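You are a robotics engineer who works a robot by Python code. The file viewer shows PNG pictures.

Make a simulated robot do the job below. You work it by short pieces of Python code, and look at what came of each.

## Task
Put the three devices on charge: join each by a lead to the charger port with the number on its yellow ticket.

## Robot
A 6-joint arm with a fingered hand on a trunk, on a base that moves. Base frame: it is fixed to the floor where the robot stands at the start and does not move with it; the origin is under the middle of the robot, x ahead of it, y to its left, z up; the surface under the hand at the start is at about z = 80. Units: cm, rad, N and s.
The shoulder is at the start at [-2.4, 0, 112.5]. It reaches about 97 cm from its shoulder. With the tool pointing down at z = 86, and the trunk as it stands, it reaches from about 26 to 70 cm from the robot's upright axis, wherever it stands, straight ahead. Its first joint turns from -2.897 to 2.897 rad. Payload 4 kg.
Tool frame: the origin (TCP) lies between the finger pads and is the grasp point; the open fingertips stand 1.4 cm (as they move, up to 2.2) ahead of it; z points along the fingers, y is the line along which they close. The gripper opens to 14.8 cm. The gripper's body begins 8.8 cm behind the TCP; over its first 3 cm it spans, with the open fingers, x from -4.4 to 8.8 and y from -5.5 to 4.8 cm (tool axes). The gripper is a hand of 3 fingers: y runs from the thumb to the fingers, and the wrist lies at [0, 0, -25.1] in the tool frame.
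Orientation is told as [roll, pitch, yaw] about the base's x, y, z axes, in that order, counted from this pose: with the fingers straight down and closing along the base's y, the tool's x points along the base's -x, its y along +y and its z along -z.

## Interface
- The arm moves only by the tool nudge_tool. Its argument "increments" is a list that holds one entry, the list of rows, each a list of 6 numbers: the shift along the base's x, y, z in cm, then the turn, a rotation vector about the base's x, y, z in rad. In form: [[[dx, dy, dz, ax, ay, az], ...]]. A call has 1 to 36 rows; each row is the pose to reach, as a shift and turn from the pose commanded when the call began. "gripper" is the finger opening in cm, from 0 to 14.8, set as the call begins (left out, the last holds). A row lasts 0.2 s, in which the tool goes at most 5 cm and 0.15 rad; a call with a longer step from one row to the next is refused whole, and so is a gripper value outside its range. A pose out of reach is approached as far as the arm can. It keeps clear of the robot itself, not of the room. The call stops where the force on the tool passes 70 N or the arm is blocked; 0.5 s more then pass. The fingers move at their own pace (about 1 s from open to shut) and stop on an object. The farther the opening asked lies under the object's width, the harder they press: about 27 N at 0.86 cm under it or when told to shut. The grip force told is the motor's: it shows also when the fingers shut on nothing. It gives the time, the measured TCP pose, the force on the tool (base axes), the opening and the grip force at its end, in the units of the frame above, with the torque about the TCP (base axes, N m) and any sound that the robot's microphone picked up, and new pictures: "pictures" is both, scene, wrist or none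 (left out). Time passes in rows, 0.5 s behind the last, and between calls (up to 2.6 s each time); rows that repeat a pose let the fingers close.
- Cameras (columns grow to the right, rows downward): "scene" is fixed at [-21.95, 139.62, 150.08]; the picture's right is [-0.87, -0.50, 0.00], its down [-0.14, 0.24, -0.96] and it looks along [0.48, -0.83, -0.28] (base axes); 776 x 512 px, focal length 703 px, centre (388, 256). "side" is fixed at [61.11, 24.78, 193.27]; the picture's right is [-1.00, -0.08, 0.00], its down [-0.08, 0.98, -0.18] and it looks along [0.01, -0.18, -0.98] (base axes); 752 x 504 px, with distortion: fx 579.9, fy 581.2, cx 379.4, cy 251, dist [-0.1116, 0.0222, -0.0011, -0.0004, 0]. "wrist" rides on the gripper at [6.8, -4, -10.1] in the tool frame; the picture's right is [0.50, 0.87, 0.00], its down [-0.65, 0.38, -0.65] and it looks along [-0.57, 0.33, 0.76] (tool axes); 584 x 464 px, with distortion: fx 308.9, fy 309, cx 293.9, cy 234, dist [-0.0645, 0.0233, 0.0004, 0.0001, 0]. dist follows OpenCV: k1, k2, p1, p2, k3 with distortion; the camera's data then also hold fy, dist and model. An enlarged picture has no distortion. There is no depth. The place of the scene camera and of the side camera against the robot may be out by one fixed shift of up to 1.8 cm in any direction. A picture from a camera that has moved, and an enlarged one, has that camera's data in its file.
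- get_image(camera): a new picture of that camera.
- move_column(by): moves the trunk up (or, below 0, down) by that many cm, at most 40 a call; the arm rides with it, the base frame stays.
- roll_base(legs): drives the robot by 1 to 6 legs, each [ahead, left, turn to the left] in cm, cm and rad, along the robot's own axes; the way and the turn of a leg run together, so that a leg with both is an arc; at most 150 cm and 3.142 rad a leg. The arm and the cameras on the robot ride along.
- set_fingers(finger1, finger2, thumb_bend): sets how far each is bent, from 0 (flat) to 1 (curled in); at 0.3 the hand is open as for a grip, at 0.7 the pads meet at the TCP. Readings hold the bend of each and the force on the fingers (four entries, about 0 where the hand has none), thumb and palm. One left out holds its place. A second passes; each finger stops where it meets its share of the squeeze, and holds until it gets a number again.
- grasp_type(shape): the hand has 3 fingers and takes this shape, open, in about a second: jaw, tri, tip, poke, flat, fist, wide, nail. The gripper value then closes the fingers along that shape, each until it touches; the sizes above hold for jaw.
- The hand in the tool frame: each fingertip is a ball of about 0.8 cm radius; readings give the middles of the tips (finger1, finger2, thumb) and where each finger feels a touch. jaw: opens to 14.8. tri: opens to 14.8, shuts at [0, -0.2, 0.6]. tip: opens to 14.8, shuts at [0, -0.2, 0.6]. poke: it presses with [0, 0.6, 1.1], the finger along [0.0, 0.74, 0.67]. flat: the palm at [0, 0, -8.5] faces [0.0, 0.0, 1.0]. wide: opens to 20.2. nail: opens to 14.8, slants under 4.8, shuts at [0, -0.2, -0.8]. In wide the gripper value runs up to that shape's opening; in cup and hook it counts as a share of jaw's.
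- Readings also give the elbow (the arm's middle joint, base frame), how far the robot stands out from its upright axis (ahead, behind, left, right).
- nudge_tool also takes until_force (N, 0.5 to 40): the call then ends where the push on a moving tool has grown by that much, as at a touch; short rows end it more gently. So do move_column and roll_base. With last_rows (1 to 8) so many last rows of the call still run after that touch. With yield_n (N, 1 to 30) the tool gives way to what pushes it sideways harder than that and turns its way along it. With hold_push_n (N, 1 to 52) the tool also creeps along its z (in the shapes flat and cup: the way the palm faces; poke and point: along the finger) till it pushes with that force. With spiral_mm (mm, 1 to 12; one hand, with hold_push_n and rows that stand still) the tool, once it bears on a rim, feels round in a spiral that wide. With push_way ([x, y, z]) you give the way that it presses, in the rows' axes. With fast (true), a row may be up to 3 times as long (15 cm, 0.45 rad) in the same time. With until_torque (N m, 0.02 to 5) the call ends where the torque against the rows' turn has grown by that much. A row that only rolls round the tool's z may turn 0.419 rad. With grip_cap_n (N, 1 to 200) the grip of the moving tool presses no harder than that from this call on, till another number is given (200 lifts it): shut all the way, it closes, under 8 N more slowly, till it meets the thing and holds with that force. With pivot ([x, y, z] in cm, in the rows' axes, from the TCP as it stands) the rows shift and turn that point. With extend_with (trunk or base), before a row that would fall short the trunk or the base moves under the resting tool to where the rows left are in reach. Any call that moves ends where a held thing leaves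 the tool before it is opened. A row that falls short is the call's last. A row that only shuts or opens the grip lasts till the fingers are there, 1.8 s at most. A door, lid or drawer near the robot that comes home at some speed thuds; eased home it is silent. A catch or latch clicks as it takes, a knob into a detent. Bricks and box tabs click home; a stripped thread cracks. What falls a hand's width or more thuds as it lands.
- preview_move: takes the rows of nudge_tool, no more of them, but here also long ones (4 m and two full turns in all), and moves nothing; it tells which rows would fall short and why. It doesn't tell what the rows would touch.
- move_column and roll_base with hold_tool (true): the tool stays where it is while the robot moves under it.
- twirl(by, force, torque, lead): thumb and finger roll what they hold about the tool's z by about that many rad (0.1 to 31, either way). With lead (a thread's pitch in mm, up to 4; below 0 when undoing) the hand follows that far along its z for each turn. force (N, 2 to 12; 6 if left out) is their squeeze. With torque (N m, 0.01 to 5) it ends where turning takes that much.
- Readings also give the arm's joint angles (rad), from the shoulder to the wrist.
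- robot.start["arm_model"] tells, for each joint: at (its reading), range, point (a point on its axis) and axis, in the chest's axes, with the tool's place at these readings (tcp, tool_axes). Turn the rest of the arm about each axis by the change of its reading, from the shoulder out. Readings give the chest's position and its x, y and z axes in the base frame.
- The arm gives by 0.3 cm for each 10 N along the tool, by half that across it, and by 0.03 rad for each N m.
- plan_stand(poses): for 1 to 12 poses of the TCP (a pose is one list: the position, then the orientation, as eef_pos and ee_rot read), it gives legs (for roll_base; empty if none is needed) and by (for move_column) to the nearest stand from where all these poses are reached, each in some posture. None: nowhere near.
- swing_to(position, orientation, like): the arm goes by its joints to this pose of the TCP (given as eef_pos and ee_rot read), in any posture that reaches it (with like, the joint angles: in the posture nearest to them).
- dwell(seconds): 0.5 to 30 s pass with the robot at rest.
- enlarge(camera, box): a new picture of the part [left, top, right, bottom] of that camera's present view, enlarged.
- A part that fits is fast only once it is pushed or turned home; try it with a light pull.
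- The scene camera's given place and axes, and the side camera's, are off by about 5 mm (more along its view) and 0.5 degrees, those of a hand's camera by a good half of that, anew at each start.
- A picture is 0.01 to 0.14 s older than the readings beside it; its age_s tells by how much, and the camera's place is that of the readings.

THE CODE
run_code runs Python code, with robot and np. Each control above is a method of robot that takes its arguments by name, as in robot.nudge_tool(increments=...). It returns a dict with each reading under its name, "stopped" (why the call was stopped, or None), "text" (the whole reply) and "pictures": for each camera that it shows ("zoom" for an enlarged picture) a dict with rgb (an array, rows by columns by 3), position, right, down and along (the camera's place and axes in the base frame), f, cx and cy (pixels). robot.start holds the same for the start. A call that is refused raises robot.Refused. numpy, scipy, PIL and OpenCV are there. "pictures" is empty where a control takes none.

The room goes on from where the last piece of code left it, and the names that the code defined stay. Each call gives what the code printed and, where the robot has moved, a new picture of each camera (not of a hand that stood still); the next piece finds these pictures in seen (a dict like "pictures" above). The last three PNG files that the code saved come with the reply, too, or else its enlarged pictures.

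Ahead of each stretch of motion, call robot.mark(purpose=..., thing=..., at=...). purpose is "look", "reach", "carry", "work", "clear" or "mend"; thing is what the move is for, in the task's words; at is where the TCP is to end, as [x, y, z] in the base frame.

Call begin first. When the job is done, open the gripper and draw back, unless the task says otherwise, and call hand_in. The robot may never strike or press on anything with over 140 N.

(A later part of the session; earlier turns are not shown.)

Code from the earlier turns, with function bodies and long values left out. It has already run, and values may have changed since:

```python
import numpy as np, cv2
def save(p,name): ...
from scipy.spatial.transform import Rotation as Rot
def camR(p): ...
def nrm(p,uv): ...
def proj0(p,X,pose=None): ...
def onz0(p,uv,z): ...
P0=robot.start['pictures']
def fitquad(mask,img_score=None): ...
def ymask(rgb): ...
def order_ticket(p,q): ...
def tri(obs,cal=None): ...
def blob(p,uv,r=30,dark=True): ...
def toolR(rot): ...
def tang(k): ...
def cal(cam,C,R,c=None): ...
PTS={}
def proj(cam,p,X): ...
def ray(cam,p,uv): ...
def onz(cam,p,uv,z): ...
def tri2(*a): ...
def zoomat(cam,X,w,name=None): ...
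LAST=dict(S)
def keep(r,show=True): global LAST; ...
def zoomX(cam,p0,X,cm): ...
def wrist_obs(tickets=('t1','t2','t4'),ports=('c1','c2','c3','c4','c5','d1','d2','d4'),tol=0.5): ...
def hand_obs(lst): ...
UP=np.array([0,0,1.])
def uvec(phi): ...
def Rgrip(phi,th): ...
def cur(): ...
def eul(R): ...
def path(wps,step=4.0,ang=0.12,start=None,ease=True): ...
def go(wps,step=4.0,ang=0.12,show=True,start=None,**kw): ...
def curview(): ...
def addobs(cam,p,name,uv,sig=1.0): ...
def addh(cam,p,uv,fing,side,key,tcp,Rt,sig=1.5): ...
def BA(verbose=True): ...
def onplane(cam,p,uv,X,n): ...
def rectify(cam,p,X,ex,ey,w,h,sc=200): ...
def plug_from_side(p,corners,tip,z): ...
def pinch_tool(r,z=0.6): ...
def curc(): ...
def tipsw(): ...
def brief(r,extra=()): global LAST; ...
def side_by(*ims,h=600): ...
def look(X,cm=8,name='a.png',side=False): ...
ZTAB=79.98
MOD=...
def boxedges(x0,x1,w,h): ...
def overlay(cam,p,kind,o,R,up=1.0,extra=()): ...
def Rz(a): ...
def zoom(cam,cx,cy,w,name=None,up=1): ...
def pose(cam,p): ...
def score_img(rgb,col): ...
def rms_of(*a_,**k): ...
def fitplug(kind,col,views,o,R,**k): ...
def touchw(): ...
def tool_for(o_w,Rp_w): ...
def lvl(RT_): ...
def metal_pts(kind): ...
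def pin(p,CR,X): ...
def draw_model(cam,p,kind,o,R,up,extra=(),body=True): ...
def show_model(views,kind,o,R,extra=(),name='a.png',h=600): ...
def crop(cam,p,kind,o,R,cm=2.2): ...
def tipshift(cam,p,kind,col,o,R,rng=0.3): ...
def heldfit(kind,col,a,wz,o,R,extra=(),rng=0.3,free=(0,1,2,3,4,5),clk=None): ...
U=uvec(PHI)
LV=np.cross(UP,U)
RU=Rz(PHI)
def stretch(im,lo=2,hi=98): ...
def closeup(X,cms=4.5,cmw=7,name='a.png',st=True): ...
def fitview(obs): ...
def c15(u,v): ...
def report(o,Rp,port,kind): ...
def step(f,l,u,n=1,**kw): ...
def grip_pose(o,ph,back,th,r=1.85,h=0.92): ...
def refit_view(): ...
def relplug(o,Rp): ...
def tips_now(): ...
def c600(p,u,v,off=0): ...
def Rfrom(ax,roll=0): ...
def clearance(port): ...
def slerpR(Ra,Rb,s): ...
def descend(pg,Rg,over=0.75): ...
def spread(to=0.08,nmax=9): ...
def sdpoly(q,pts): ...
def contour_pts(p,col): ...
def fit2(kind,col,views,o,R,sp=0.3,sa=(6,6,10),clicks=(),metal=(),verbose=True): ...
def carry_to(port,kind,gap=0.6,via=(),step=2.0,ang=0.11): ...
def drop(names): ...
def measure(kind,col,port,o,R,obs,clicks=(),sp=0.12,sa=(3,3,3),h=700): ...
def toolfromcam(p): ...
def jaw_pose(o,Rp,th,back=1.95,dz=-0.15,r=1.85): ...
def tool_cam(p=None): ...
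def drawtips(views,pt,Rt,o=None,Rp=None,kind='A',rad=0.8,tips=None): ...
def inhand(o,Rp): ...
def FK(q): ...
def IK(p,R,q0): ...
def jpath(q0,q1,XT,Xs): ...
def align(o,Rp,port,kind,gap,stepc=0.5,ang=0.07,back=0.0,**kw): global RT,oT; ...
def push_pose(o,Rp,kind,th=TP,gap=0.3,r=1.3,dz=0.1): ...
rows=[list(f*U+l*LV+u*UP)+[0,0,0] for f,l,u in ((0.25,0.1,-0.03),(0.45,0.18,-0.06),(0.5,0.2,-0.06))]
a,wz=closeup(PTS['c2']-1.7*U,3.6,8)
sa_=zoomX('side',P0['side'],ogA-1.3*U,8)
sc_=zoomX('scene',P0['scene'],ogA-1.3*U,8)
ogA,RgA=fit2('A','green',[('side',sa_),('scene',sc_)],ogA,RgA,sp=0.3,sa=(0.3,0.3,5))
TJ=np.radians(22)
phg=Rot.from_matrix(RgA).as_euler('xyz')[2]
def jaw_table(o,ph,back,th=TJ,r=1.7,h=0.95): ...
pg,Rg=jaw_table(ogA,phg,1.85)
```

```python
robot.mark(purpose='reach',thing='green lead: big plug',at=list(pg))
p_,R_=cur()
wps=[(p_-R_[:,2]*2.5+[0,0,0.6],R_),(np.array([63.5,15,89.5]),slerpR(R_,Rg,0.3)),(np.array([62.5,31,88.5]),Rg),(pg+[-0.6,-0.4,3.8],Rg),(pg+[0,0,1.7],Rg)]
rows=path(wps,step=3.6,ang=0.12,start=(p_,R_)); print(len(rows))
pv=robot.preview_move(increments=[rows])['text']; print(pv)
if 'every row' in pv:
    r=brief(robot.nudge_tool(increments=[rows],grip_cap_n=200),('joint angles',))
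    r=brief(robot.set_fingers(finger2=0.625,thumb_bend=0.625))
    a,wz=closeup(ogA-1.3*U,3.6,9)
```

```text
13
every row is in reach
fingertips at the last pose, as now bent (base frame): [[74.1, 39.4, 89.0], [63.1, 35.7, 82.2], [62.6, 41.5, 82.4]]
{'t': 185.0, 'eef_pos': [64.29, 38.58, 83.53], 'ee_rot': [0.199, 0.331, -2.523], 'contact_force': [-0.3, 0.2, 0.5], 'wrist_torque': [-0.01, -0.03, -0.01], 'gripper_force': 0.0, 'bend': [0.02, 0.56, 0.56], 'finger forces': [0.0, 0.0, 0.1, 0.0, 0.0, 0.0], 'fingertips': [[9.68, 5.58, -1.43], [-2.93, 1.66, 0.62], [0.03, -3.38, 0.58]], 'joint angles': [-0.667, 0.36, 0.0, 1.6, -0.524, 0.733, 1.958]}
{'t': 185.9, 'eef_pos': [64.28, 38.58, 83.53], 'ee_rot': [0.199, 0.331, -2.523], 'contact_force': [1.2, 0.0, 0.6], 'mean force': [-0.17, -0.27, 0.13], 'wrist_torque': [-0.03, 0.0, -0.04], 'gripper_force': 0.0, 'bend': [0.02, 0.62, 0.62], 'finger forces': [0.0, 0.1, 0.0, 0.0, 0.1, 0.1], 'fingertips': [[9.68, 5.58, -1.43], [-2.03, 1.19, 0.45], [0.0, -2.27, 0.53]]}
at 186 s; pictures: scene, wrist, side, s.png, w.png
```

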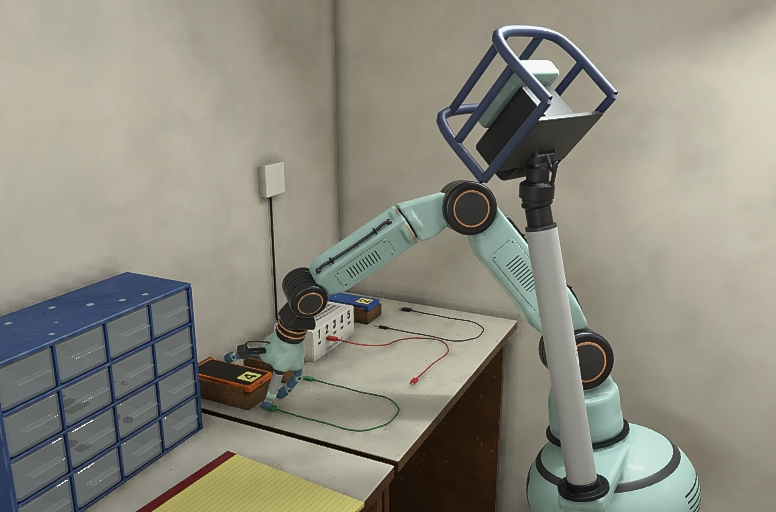

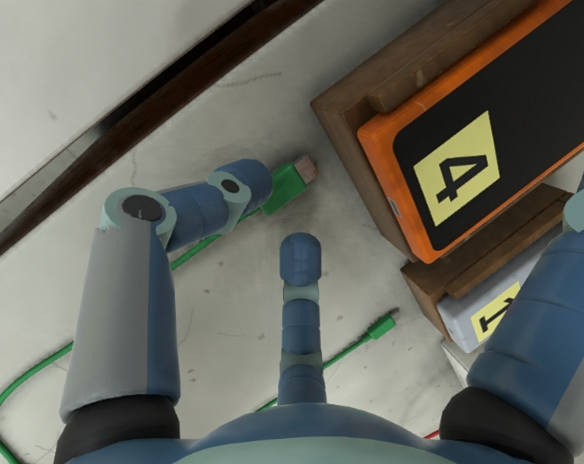

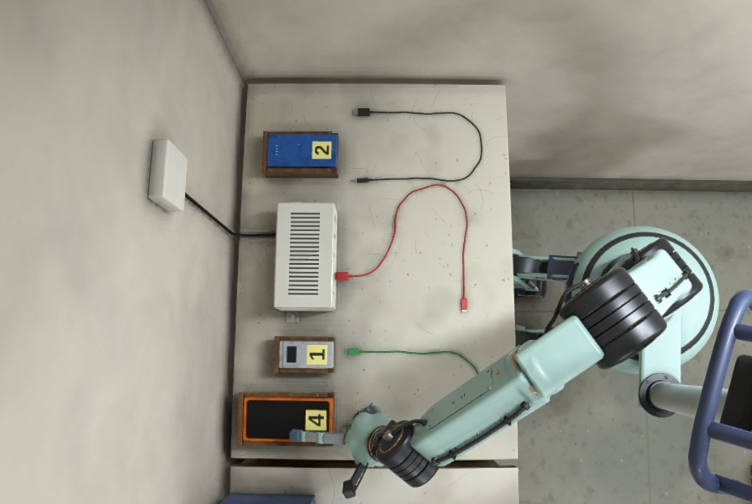

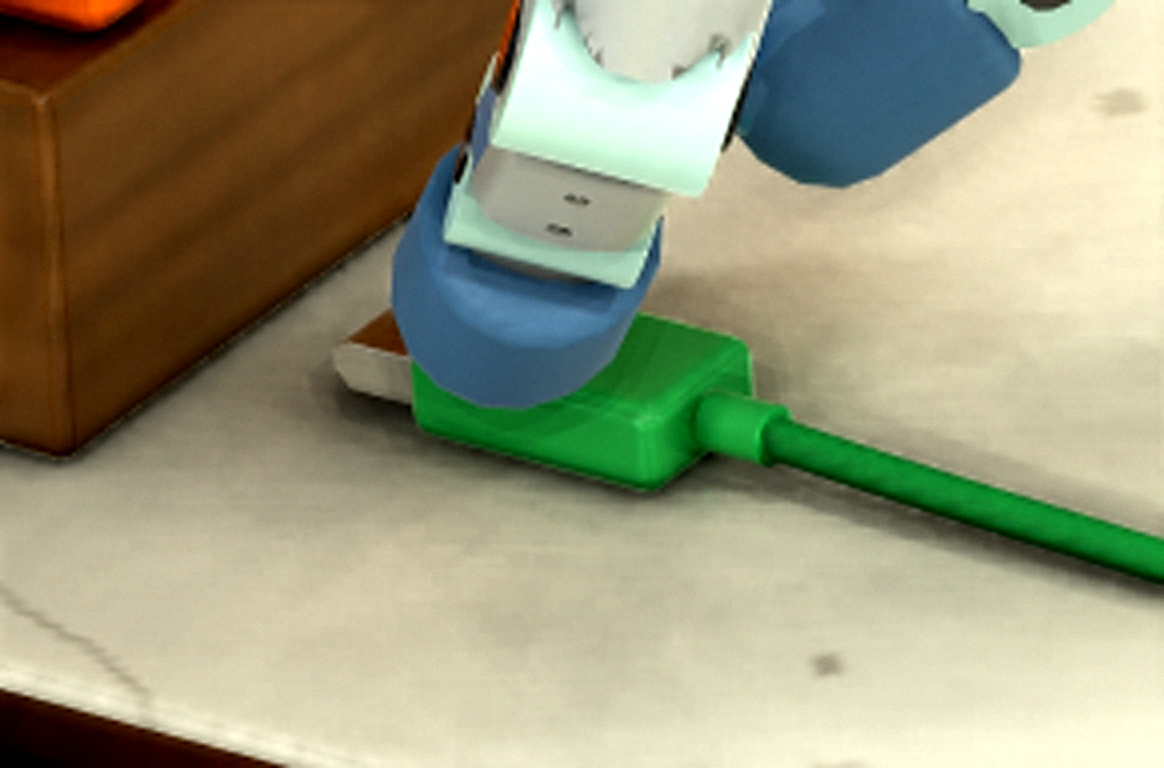

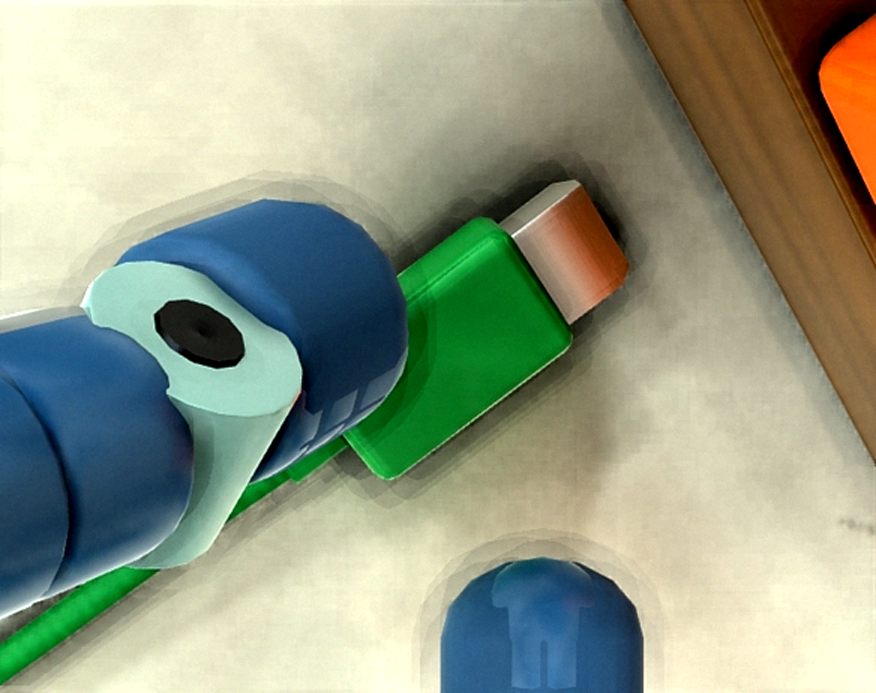

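```python
def hovercheck(kind,col,o,R,tickets=(),ports=()):
    k=curview()
    if tickets or ports:
        wrist_obs(tickets,ports); refit_view()
    ow,Rw=fit2(kind,col,[('wrist',wz)],o,R,sp=np.array([0.3,0.3,0.01]),sa=(0.3,0.3,3))
    print('wrist-fixed diff',(ow-o)@R); inhand(ow,Rw); return ow,Rw
ow,Rw=hovercheck('A','green',ogA,RgA,('t4',),())
```

```text
[('t4', array([-0.07,  0.02]))]
view e [ 0.07  -0.024  0.018 -0.     0.     0.   ] res [-0.003 -0.    -0.003 -0.     0.002 -0.002  0.005  0.002]
plug o [65.478 38.741 80.402] rpy [-0.1  0.1  4.1] sd [0.02 0.01 0.01] [0.3 0.3 0.6] n,rms [(102, 0.007)] clk []
wrist-fixed diff [ 0.025  0.015 -0.   ]
tips [[8.67, -0.21, 8.71], [-2.08, -2.14, 2.33], [-1.98, 1.87, 2.27]]
hand rel [  0.1 -22.1  -0.6]
at 186 s; pictures: 587_zoom.png
```

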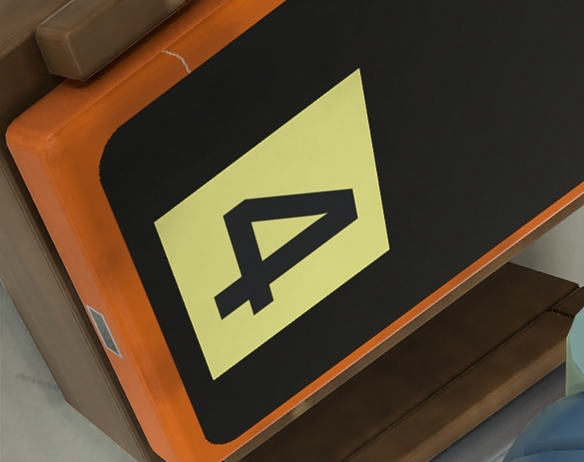

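```python
def down(dx,dy,h,force=7,over=0.6):
    d=dx*U+dy*LV
    zs=[h*0.4,h-0.55,h-0.25]+list(h+np.arange(0,over+0.01,0.12))
    rows=[list(d*min(1,(i+1)/1.5)-z*UP)+[0,0,0] for i,z in enumerate(zs)]
    return brief(robot.nudge_tool(increments=[rows],until_force=force))
r=down(-0.1,0.12,1.7)
a,wz=closeup(ogA-1.3*U,3.6,9)
```

```text
{'t': 187.9, 'eef_pos': [64.04, 38.79, 82.09], 'ee_rot': [0.198, 0.331, -2.523], 'contact_force': [1.0, -2.0, 4.4], 'wrist_torque': [0.05, 0.03, 0.02], 'gripper_force': 2.2, 'bend': [0.02, 0.62, 0.62], 'finger forces': [0.0, 0.5, 0.0, 0.0, 3.4, 0.1], 'fingertips': [[9.68, 5.58, -1.43], [-1.92, 1.05, 0.73], [0.04, -2.4, 0.75]], 'touch': [None, [-2.06, 0.59, 1.6], [-0.52, -2.61, 1.59]], 'stopped': "stopped in row 7: the force on the tool changed by as much as was asked; the commanded pose now lies on the row's line, as far along as the tool got"}
at 188 s; pictures: scene, wrist, side, s.png, w.png
```

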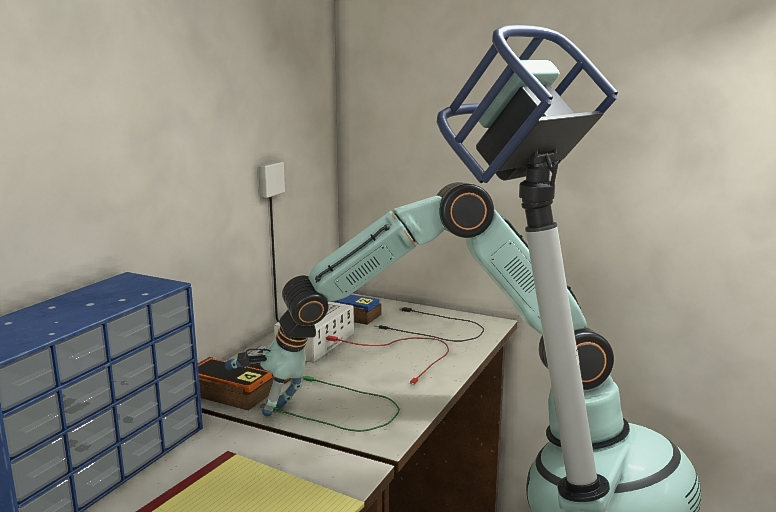

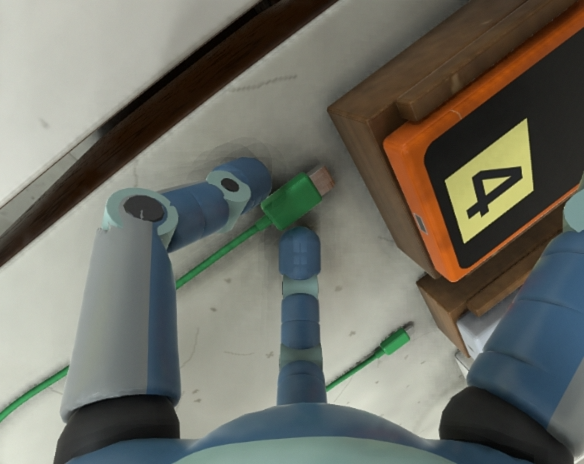

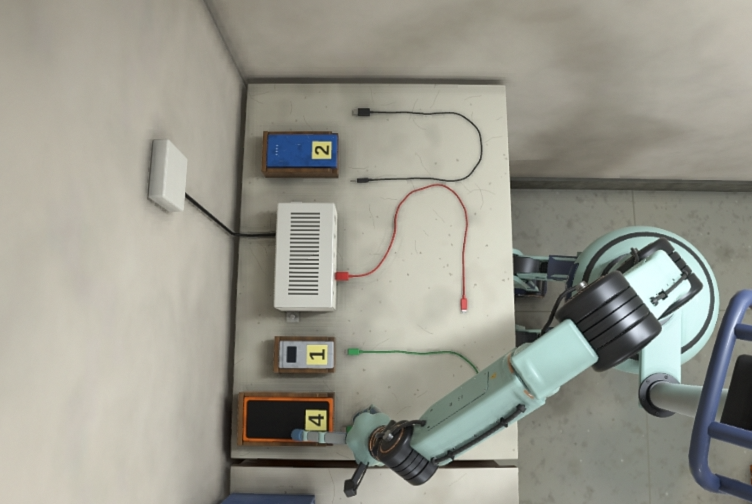

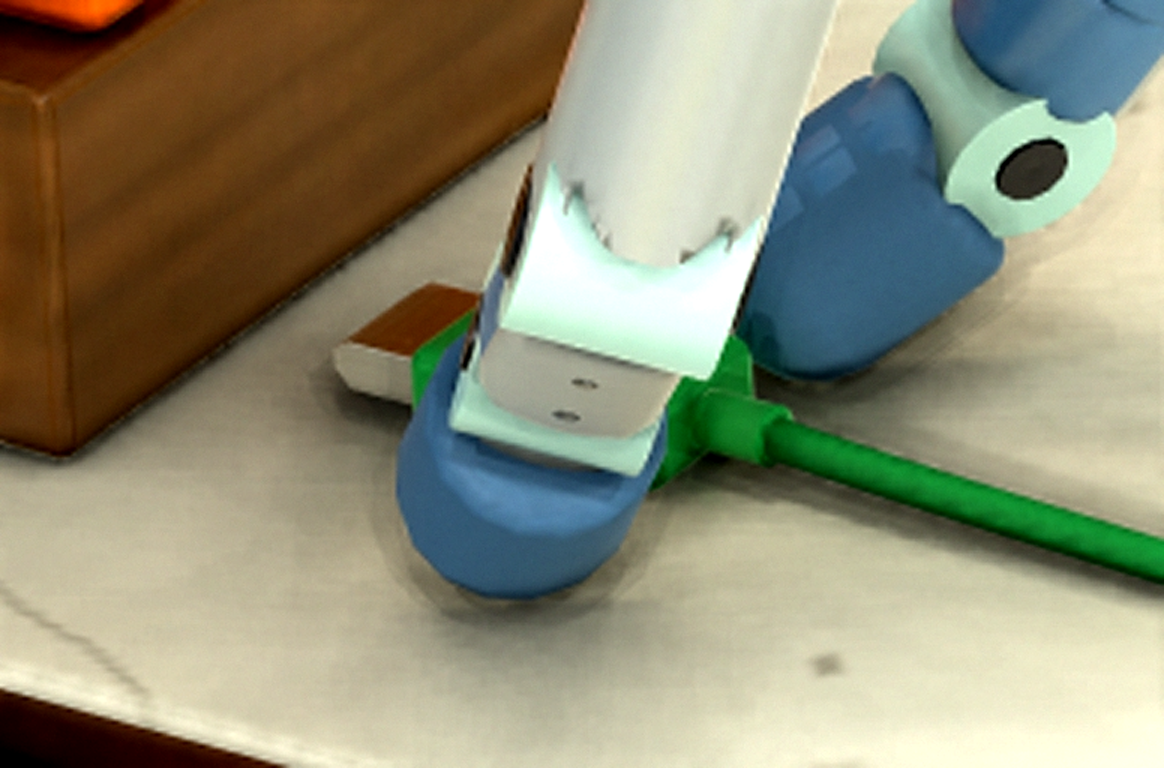

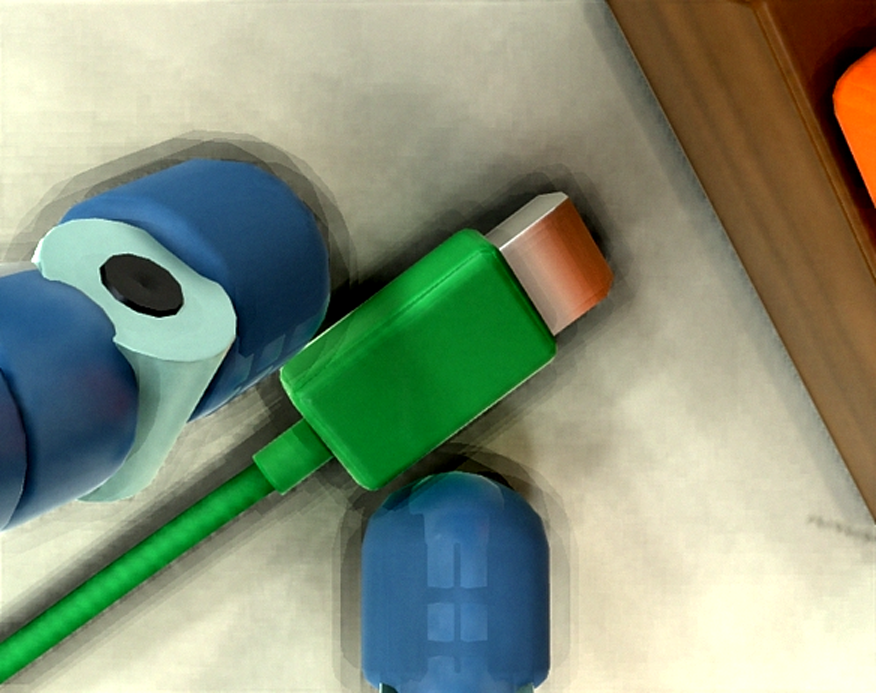

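```python
ow,Rw=hovercheck('A','green',ogA,RgA,('t4',),())
r=brief(robot.set_fingers(finger2=0.69,thumb_bend=0.68))
a,wz=closeup(ogA-1.3*U,3.6,9)
wrist_obs(('t4',),()); refit_view()
og1,Rg1=fit2('A','green',[('wrist',wz),('scene',a)],ogA,RgA,sp=0.2,sa=(5,3,5)); inhand(og1,Rg1)
```

```text
[('t4', array([-0.22,  0.15]))]
view e [ 0.248  0.018  0.022 -0.     0.001  0.   ] res [-0.004  0.001 -0.004  0.001  0.003 -0.003  0.01  -0.002]
plug o [65.479 38.744 80.401] rpy [-0.1  0.1  4. ] sd [0.01 0.01 0.01] [0.3 0.3 0.9] n,rms [(79, 0.009)] clk []
wrist-fixed diff [ 0.026  0.018 -0.   ]
tips [[8.55, -0.02, 7.15], [-2.07, -1.81, 0.53], [-2.06, 2.16, 0.51]]
touch [[-2.06, -1.47, -0.41], [-2.29, 2.07, -0.49]]
hand rel [  0.1 -22.   -0.5]
{'t': 189.2, 'eef_pos': [64.11, 38.61, 82.19], 'ee_rot': [0.197, 0.332, -2.522], 'contact_force': [0.7, -2.1, 6.2], 'mean force': [-0.27, -0.12, 4.5], 'wrist_torque': [0.0, 0.03, 0.05], 'gripper_force': 11.3, 'bend': [0.02, 0.69, 0.67], 'finger forces': [0.1, 9.4, 0.0, 0.0, 12.6, 0.0], 'fingertips': [[9.68, 5.58, -1.43], [-0.72, 0.61, 0.59], [0.0, -1.84, 1.0]], 'touch': [None, [-0.79, 0.28, 1.37], [-0.34, -1.61, 1.23]]}
[('t4', array([-0.15,  0.19]))]
view e [ 0.254  0.023 -0.069 -0.     0.001  0.   ] res [-0.004  0.003 -0.005  0.001  0.006 -0.005  0.008 -0.003]
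plug o [65.681 39.279 80.38 ] rpy [-0.6 -0.8  7.7] sd [0.03 0.03 0.03] [2.6 1.7 2.1] n,rms [(29, 0.023), (38, 0.026)] clk []
tips [[8.35, -1.14, 7.11], [-1.68, -1.26, 1.07], [-1.92, 1.25, 0.5]]
touch [[-1.59, -1.01, 0.27], [-2.03, 0.89, 0.22]]
hand rel [  0.7 -21.1  -4.3]
at 189 s; pictures: scene, wrist, side, s.png, w.png
```

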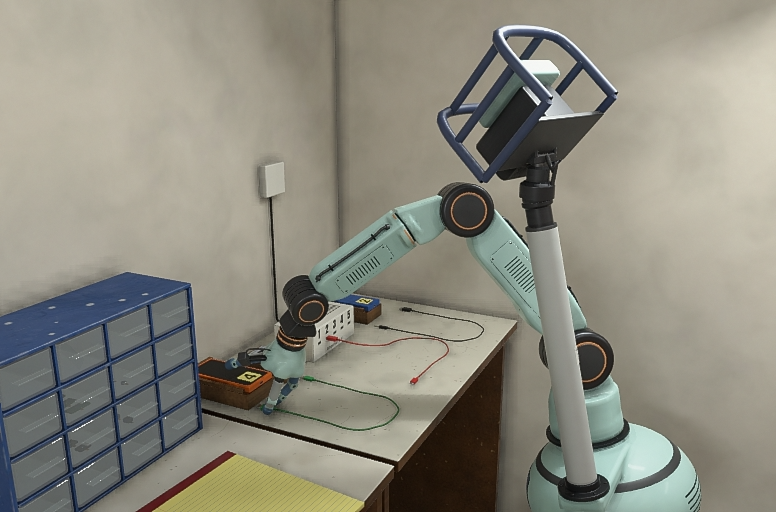

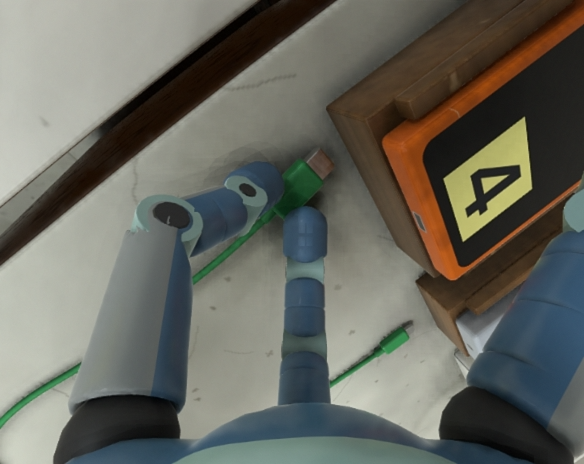

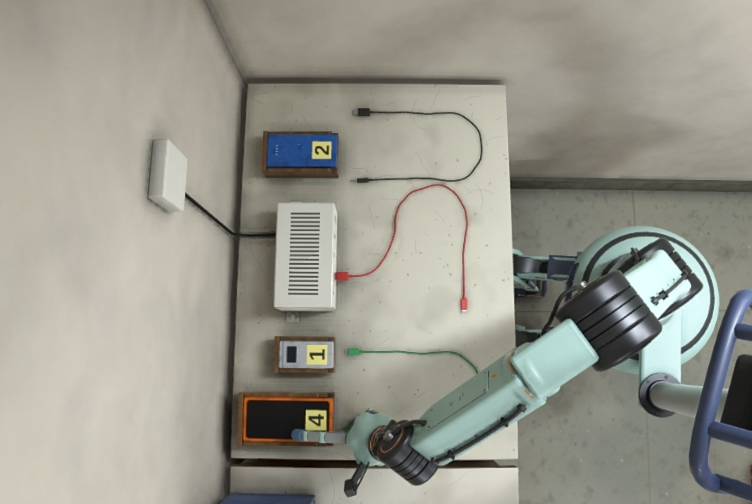

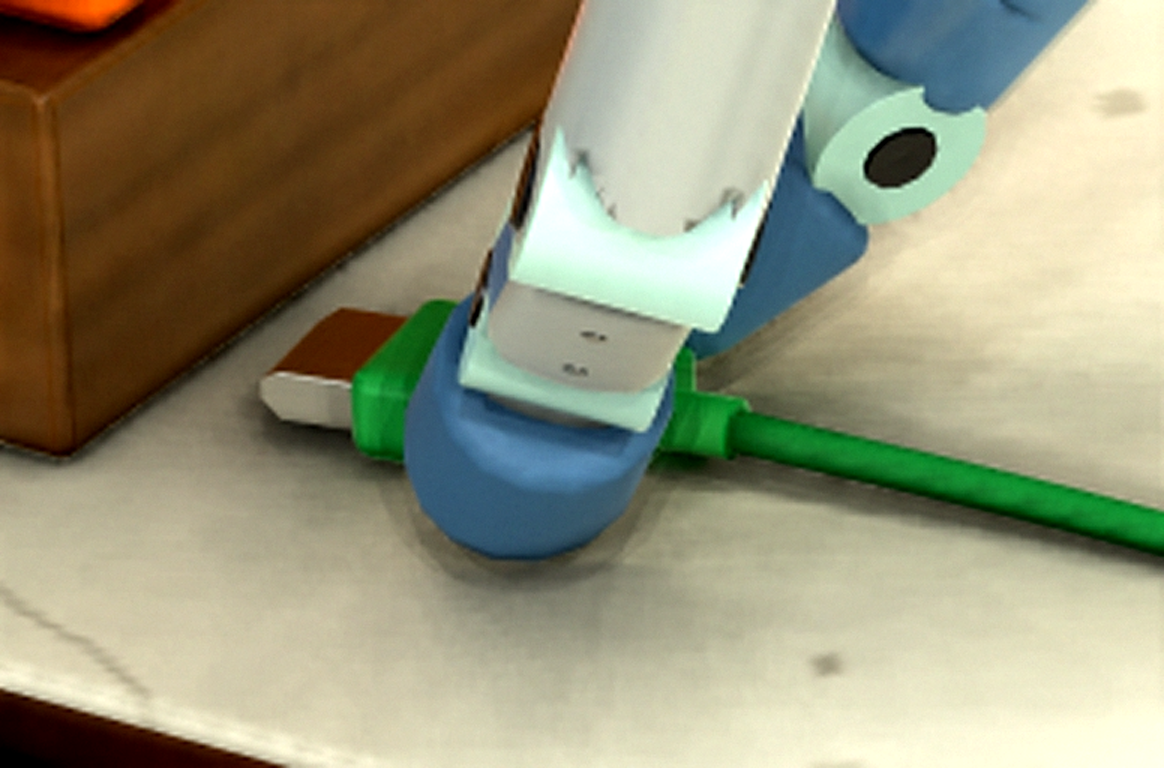

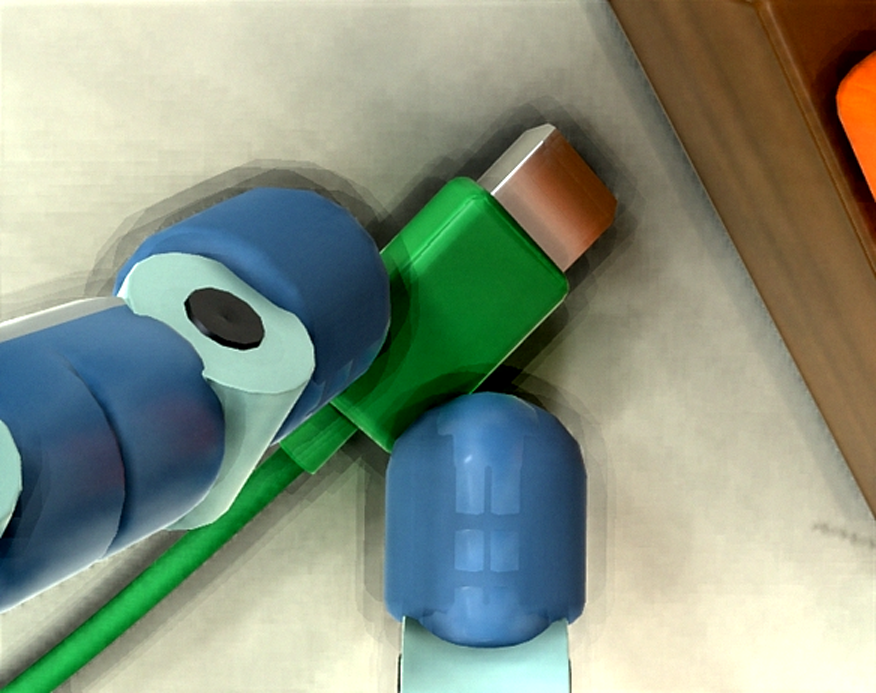

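```python
robot.mark(purpose='mend',thing='green lead: pinch the big plug more lightly',at=list(np.array(LAST['eef_pos'])+[0.1,0.35,-0.1]))
r=brief(robot.set_fingers(finger2=0.625,thumb_bend=0.625))
a,wz=closeup(ogA-1.3*U,3.6,9)
wrist_obs(('t4',),()); refit_view()
og1,Rg1=fit2('A','green',[('wrist',wz),('scene',a)],og1,Rg1,sp=np.array([0.3,0.3,0.02]),sa=(1,1,8)); inhand(og1,Rg1)
```

```text
{'t': 190.3, 'eef_pos': [64.0, 38.76, 82.32], 'ee_rot': [0.193, 0.333, -2.519], 'contact_force': [-3.5, -0.8, 9.2], 'mean force': [0.27, -1.17, 5.93], 'wrist_torque': [0.22, 0.18, 0.07], 'gripper_force': 4.2, 'bend': [0.02, 0.62, 0.6], 'finger forces': [0.1, 0.0, 0.0, 0.0, 9.6, 0.0], 'fingertips': [[9.68, 5.58, -1.43], [-1.95, 1.36, 0.68], [-0.02, -3.08, 0.85]], 'touch': [None, None, [-0.52, -3.33, 1.72]]}
[('t4', array([-0.14,  0.08]))]
view e [ 0.166 -0.016  0.007 -0.     0.001 -0.   ] res [-0.006  0.001 -0.003  0.003  0.004 -0.006  0.009 -0.   ]
plug o [65.521 39.316 80.381] rpy [-0.4 -0.9  8.6] sd [0.01 0.01 0.02] [0.9 0.8 0.6] n,rms [(119, 0.008), (28, 0.017)] clk []
tips [[8.42, -1.23, 7.23], [-2.34, -2.44, 0.88], [-2.4, 2.39, 0.58]]
touch [[-2.61, 2.39, -0.43]]
hand rel [  0.7 -21.   -5. ]
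at 190 s; pictures: scene, wrist, side, s.png, w.png
```

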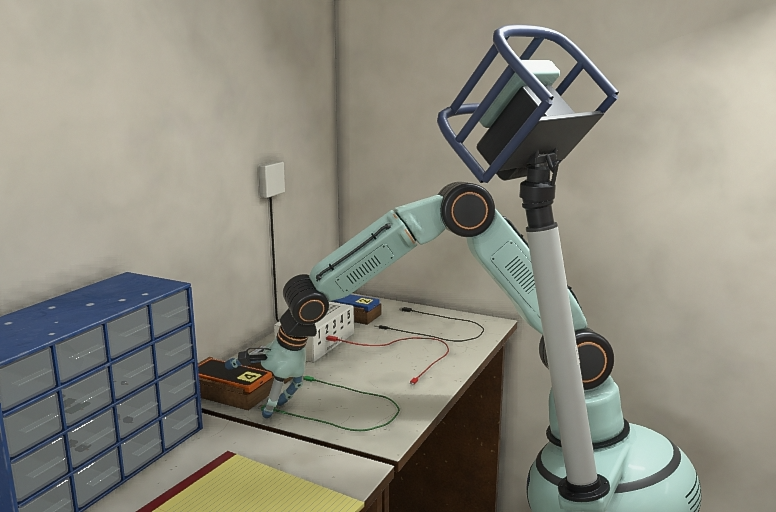

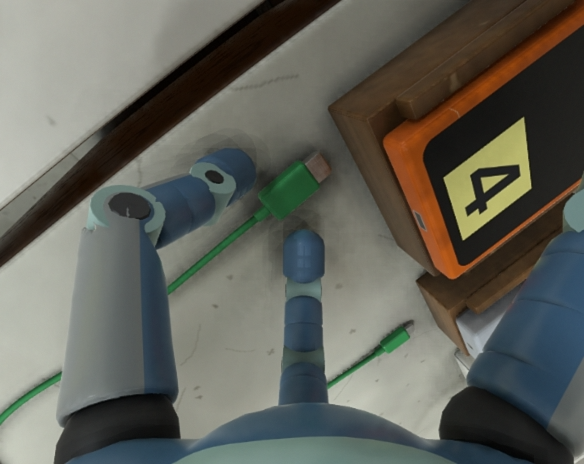

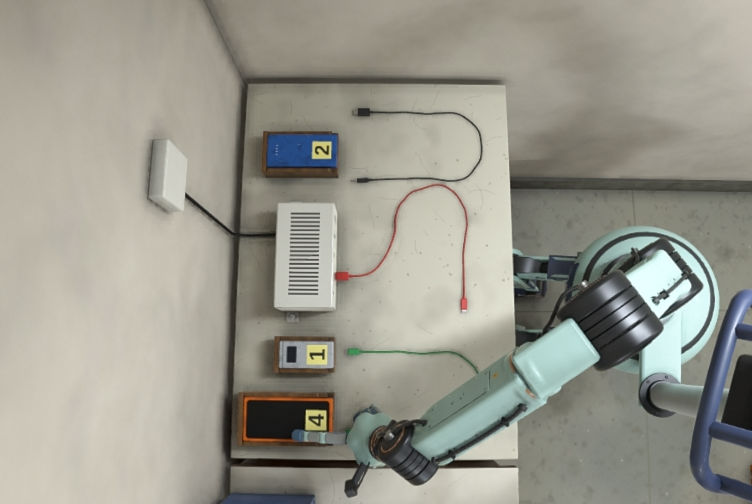

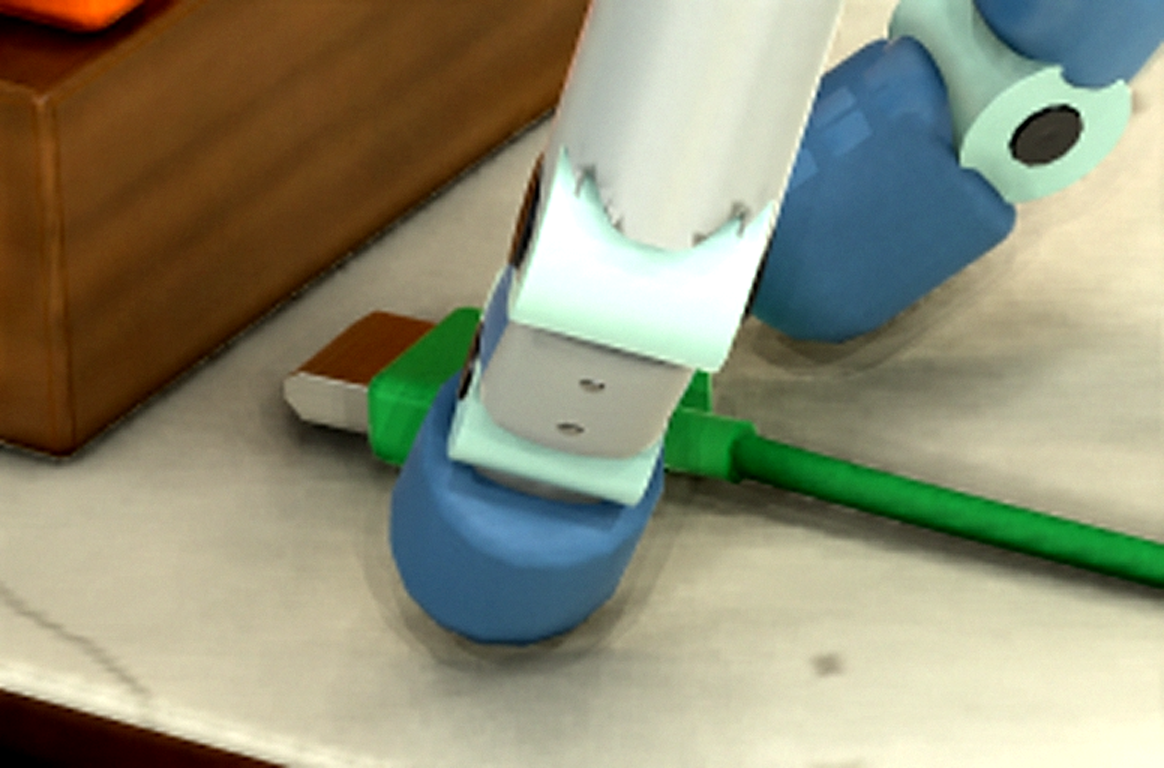

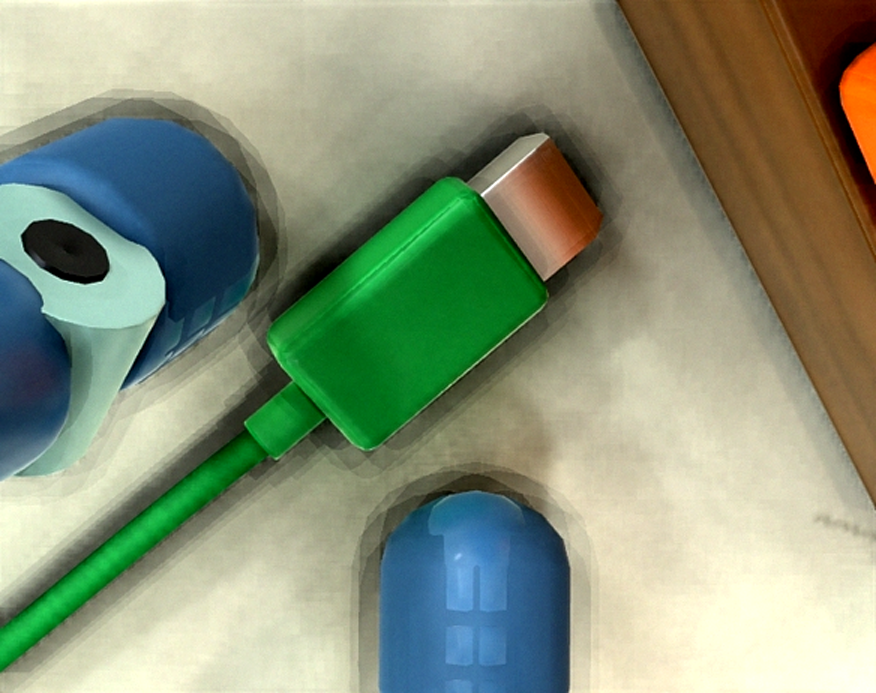

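```python
r=brief(robot.nudge_tool(increments=[[list(0.33*LV+0.15*UP)+[0,0,0]]],grip_cap_n=7))
r=brief(robot.set_fingers(finger2=0.655,thumb_bend=0.655))
r=brief(robot.nudge_tool(increments=[[[0]*6]*4],hold_push_n=8,push_way=[0,0,-1],grip_cap_n=9))
a,wz=closeup(ogA-1.3*U,3.6,9)
wrist_obs(('t4',),()); refit_view()
og1,Rg1=fit2('A','green',[('wrist',wz),('scene',a)],og1,Rg1,sp=np.array([0.3,0.3,0.03]),sa=(3,2,8)); inhand(og1,Rg1)
```

```text
{'t': 190.9, 'eef_pos': [64.07, 39.01, 82.28], 'ee_rot': [0.193, 0.331, -2.521], 'contact_force': [-1.1, -2.0, 6.5], 'wrist_torque': [0.06, 0.14, 0.04], 'gripper_force': 3.1, 'bend': [0.02, 0.62, 0.61], 'finger forces': [0.0, 0.0, 0.0, 0.0, 6.2, 0.1], 'fingertips': [[9.68, 5.58, -1.43], [-1.77, 1.17, 0.69], [0.02, -2.86, 0.8]], 'touch': [None, None, [-0.54, -3.17, 1.71]]}
{'t': 192.1, 'eef_pos': [64.09, 39.1, 82.12], 'ee_rot': [0.196, 0.333, -2.524], 'contact_force': [-0.6, 0.3, 2.3], 'mean force': [-1.12, 0.76, 4.31], 'wrist_torque': [0.07, 0.04, 0.02], 'gripper_force': 0.8, 'bend': [0.02, 0.65, 0.64], 'finger forces': [0.1, 0.0, 0.0, 0.0, 2.7, 0.0], 'fingertips': [[9.68, 5.58, -1.43], [-1.46, 0.89, 0.68], [-0.02, -2.31, 0.75]], 'touch': [None, None, [-0.49, -2.45, 1.64]]}
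{'t': 193.1, 'eef_pos': [63.99, 39.24, 81.9], 'ee_rot': [0.194, 0.335, -2.524], 'contact_force': [-1.2, 3.1, 8.2], 'mean force': [-0.65, 1.74, 5.29], 'wrist_torque': [0.17, 0.07, 0.03], 'gripper_force': 4.7, 'bend': [0.02, 0.65, 0.66], 'finger forces': [0.0, 0.5, 0.0, 0.0, 8.3, 0.0], 'fingertips': [[9.68, 5.58, -1.43], [-1.46, 0.89, 0.68], [-0.01, -1.7, 0.76]], 'touch': [None, [-1.25, 0.29, 0.83], [-0.55, -1.78, 1.47]]}
[('t4', array([-0.13,  0.17]))]
view e [ 0.173  0.079 -0.005 -0.001  0.001  0.001] res [-0.005  0.001  0.001 -0.    -0.001 -0.004  0.008  0.   ]
plug o [65.504 39.343 80.365] rpy [0.6 0.1 7.9] sd [0.02 0.03 0.03] [2.5 1.5 1.6] n,rms [(53, 0.006), (13, 0.011)] clk []
tips [[8.44, -0.62, 7.1], [-1.96, -1.38, 0.63], [-1.74, 1.58, 0.53]]
touch [[-1.96, -0.76, 0.44], [-1.96, 1.39, -0.32]]
hand rel [ -0.3 -22.2  -4.2]
at 193 s; pictures: scene, wrist, side, s.png, w.png
```

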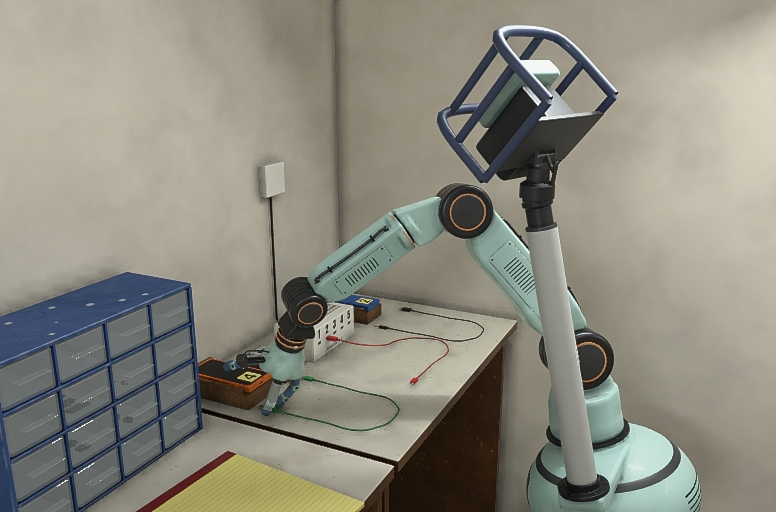

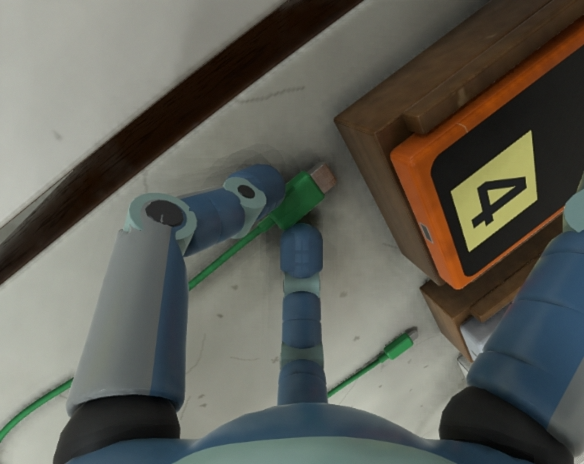

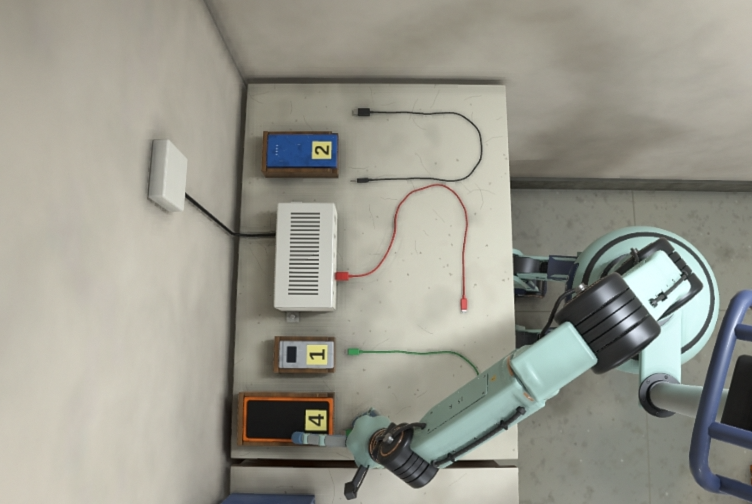

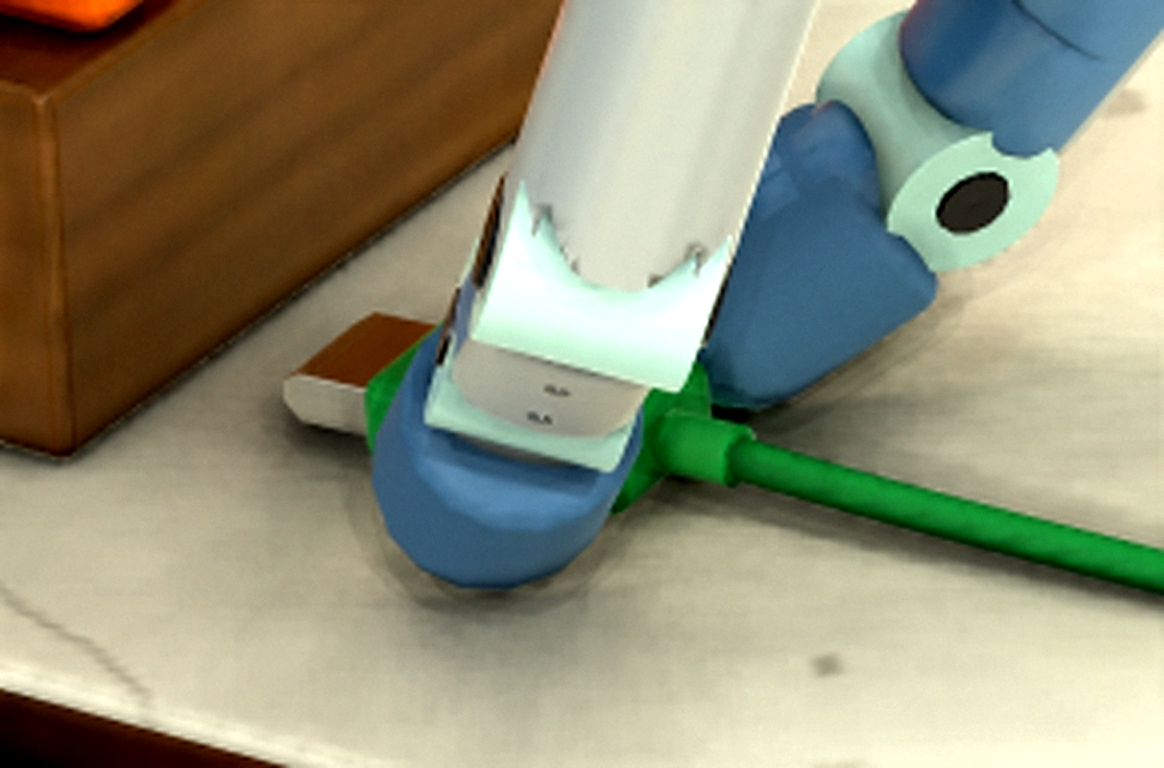

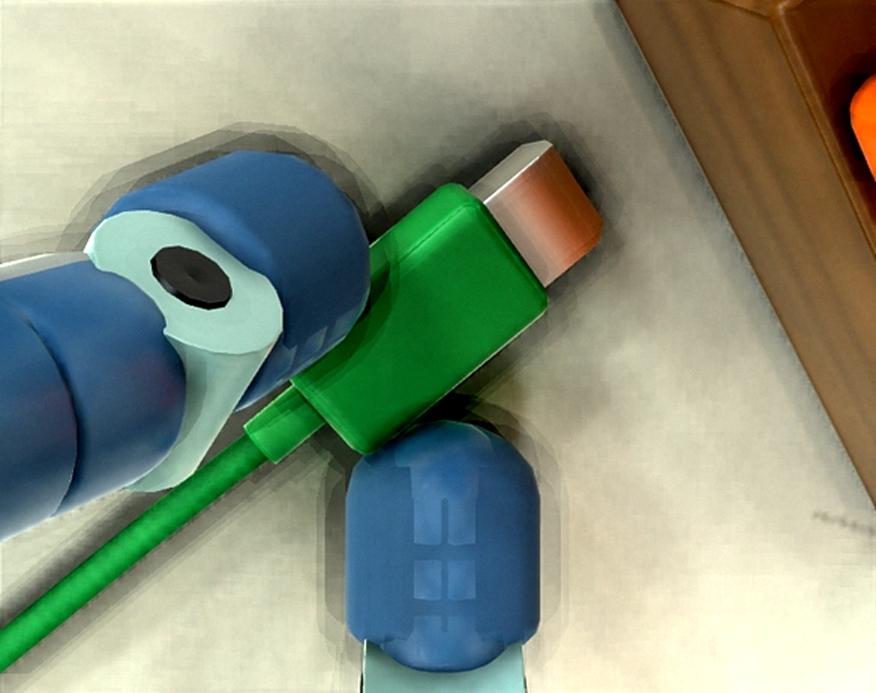

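```python
p_,R_=cur(); th=R_@np.array(LAST['fingertips'][2])
rv=np.radians(4)*uvec(phg)
r=brief(robot.nudge_tool(increments=[[list(rv*0)+list(rv*0.5),list(0.05*UP)+list(rv)]],pivot=list(th)))
r=brief(robot.set_fingers(finger2=0.70,thumb_bend=0.662))
a,wz=closeup(ogA-1.3*U,3.6,9)
wrist_obs(('t4',),()); refit_view()
og1,Rg1=fit2('A','green',[('wrist',wz),('scene',a)],og1,Rg1,sp=np.array([0.3,0.3,0.03]),sa=(3,2,8)); inhand(og1,Rg1)
```

```text
{'t': 194.0, 'eef_pos': [64.07, 39.16, 81.82], 'ee_rot': [0.138, 0.37, -2.543], 'contact_force': [-1.9, 0.2, 7.5], 'wrist_torque': [0.1, 0.1, 0.02], 'gripper_force': 4.6, 'bend': [0.02, 0.66, 0.66], 'finger forces': [0.0, 2.3, 0.0, 0.1, 7.7, 0.1], 'fingertips': [[9.68, 5.58, -1.43], [-1.39, 0.76, 0.6], [-0.01, -1.7, 0.76]], 'touch': [None, [-1.25, 0.13, 0.97], [-0.36, -1.72, 1.42]]}
{'t': 195.4, 'eef_pos': [63.94, 39.06, 81.86], 'ee_rot': [0.138, 0.368, -2.543], 'contact_force': [-2.8, 0.7, 5.7], 'mean force': [-1.58, 0.19, 5.64], 'wrist_torque': [-0.03, 0.03, -0.01], 'gripper_force': 5.7, 'bend': [0.02, 0.66, 0.66], 'finger forces': [0.0, 6.9, 0.0, 0.1, 4.7, 0.0], 'fingertips': [[9.68, 5.58, -1.43], [-1.23, 0.85, 0.51], [-0.04, -1.53, 0.56]], 'touch': [None, [-1.34, 0.43, 1.11], [-0.3, -1.16, 0.97]]}
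[('t4', array([-0.15,  0.03]))]
view e [ 0.184 -0.098 -0.009 -0.     0.001  0.   ] res [-0.008  0.002 -0.005  0.003  0.005 -0.004  0.012 -0.003]
plug o [65.504 39.327 80.374] rpy [1.6 0.  9.7] sd [0.02 0.04 0.03] [2.4 1.2 2.1] n,rms [(31, 0.007), (13, 0.012)] clk []
tips [[8.29, -1.29, 6.94], [-1.97, -1.3, 0.62], [-1.81, 1.36, 0.62]]
touch [[-1.99, -0.96, -0.04], [-1.74, 0.92, 0.21]]
hand rel [  2.5 -22.3  -7.1]
at 195 s; pictures: scene, wrist, side, s.png, w.png
```

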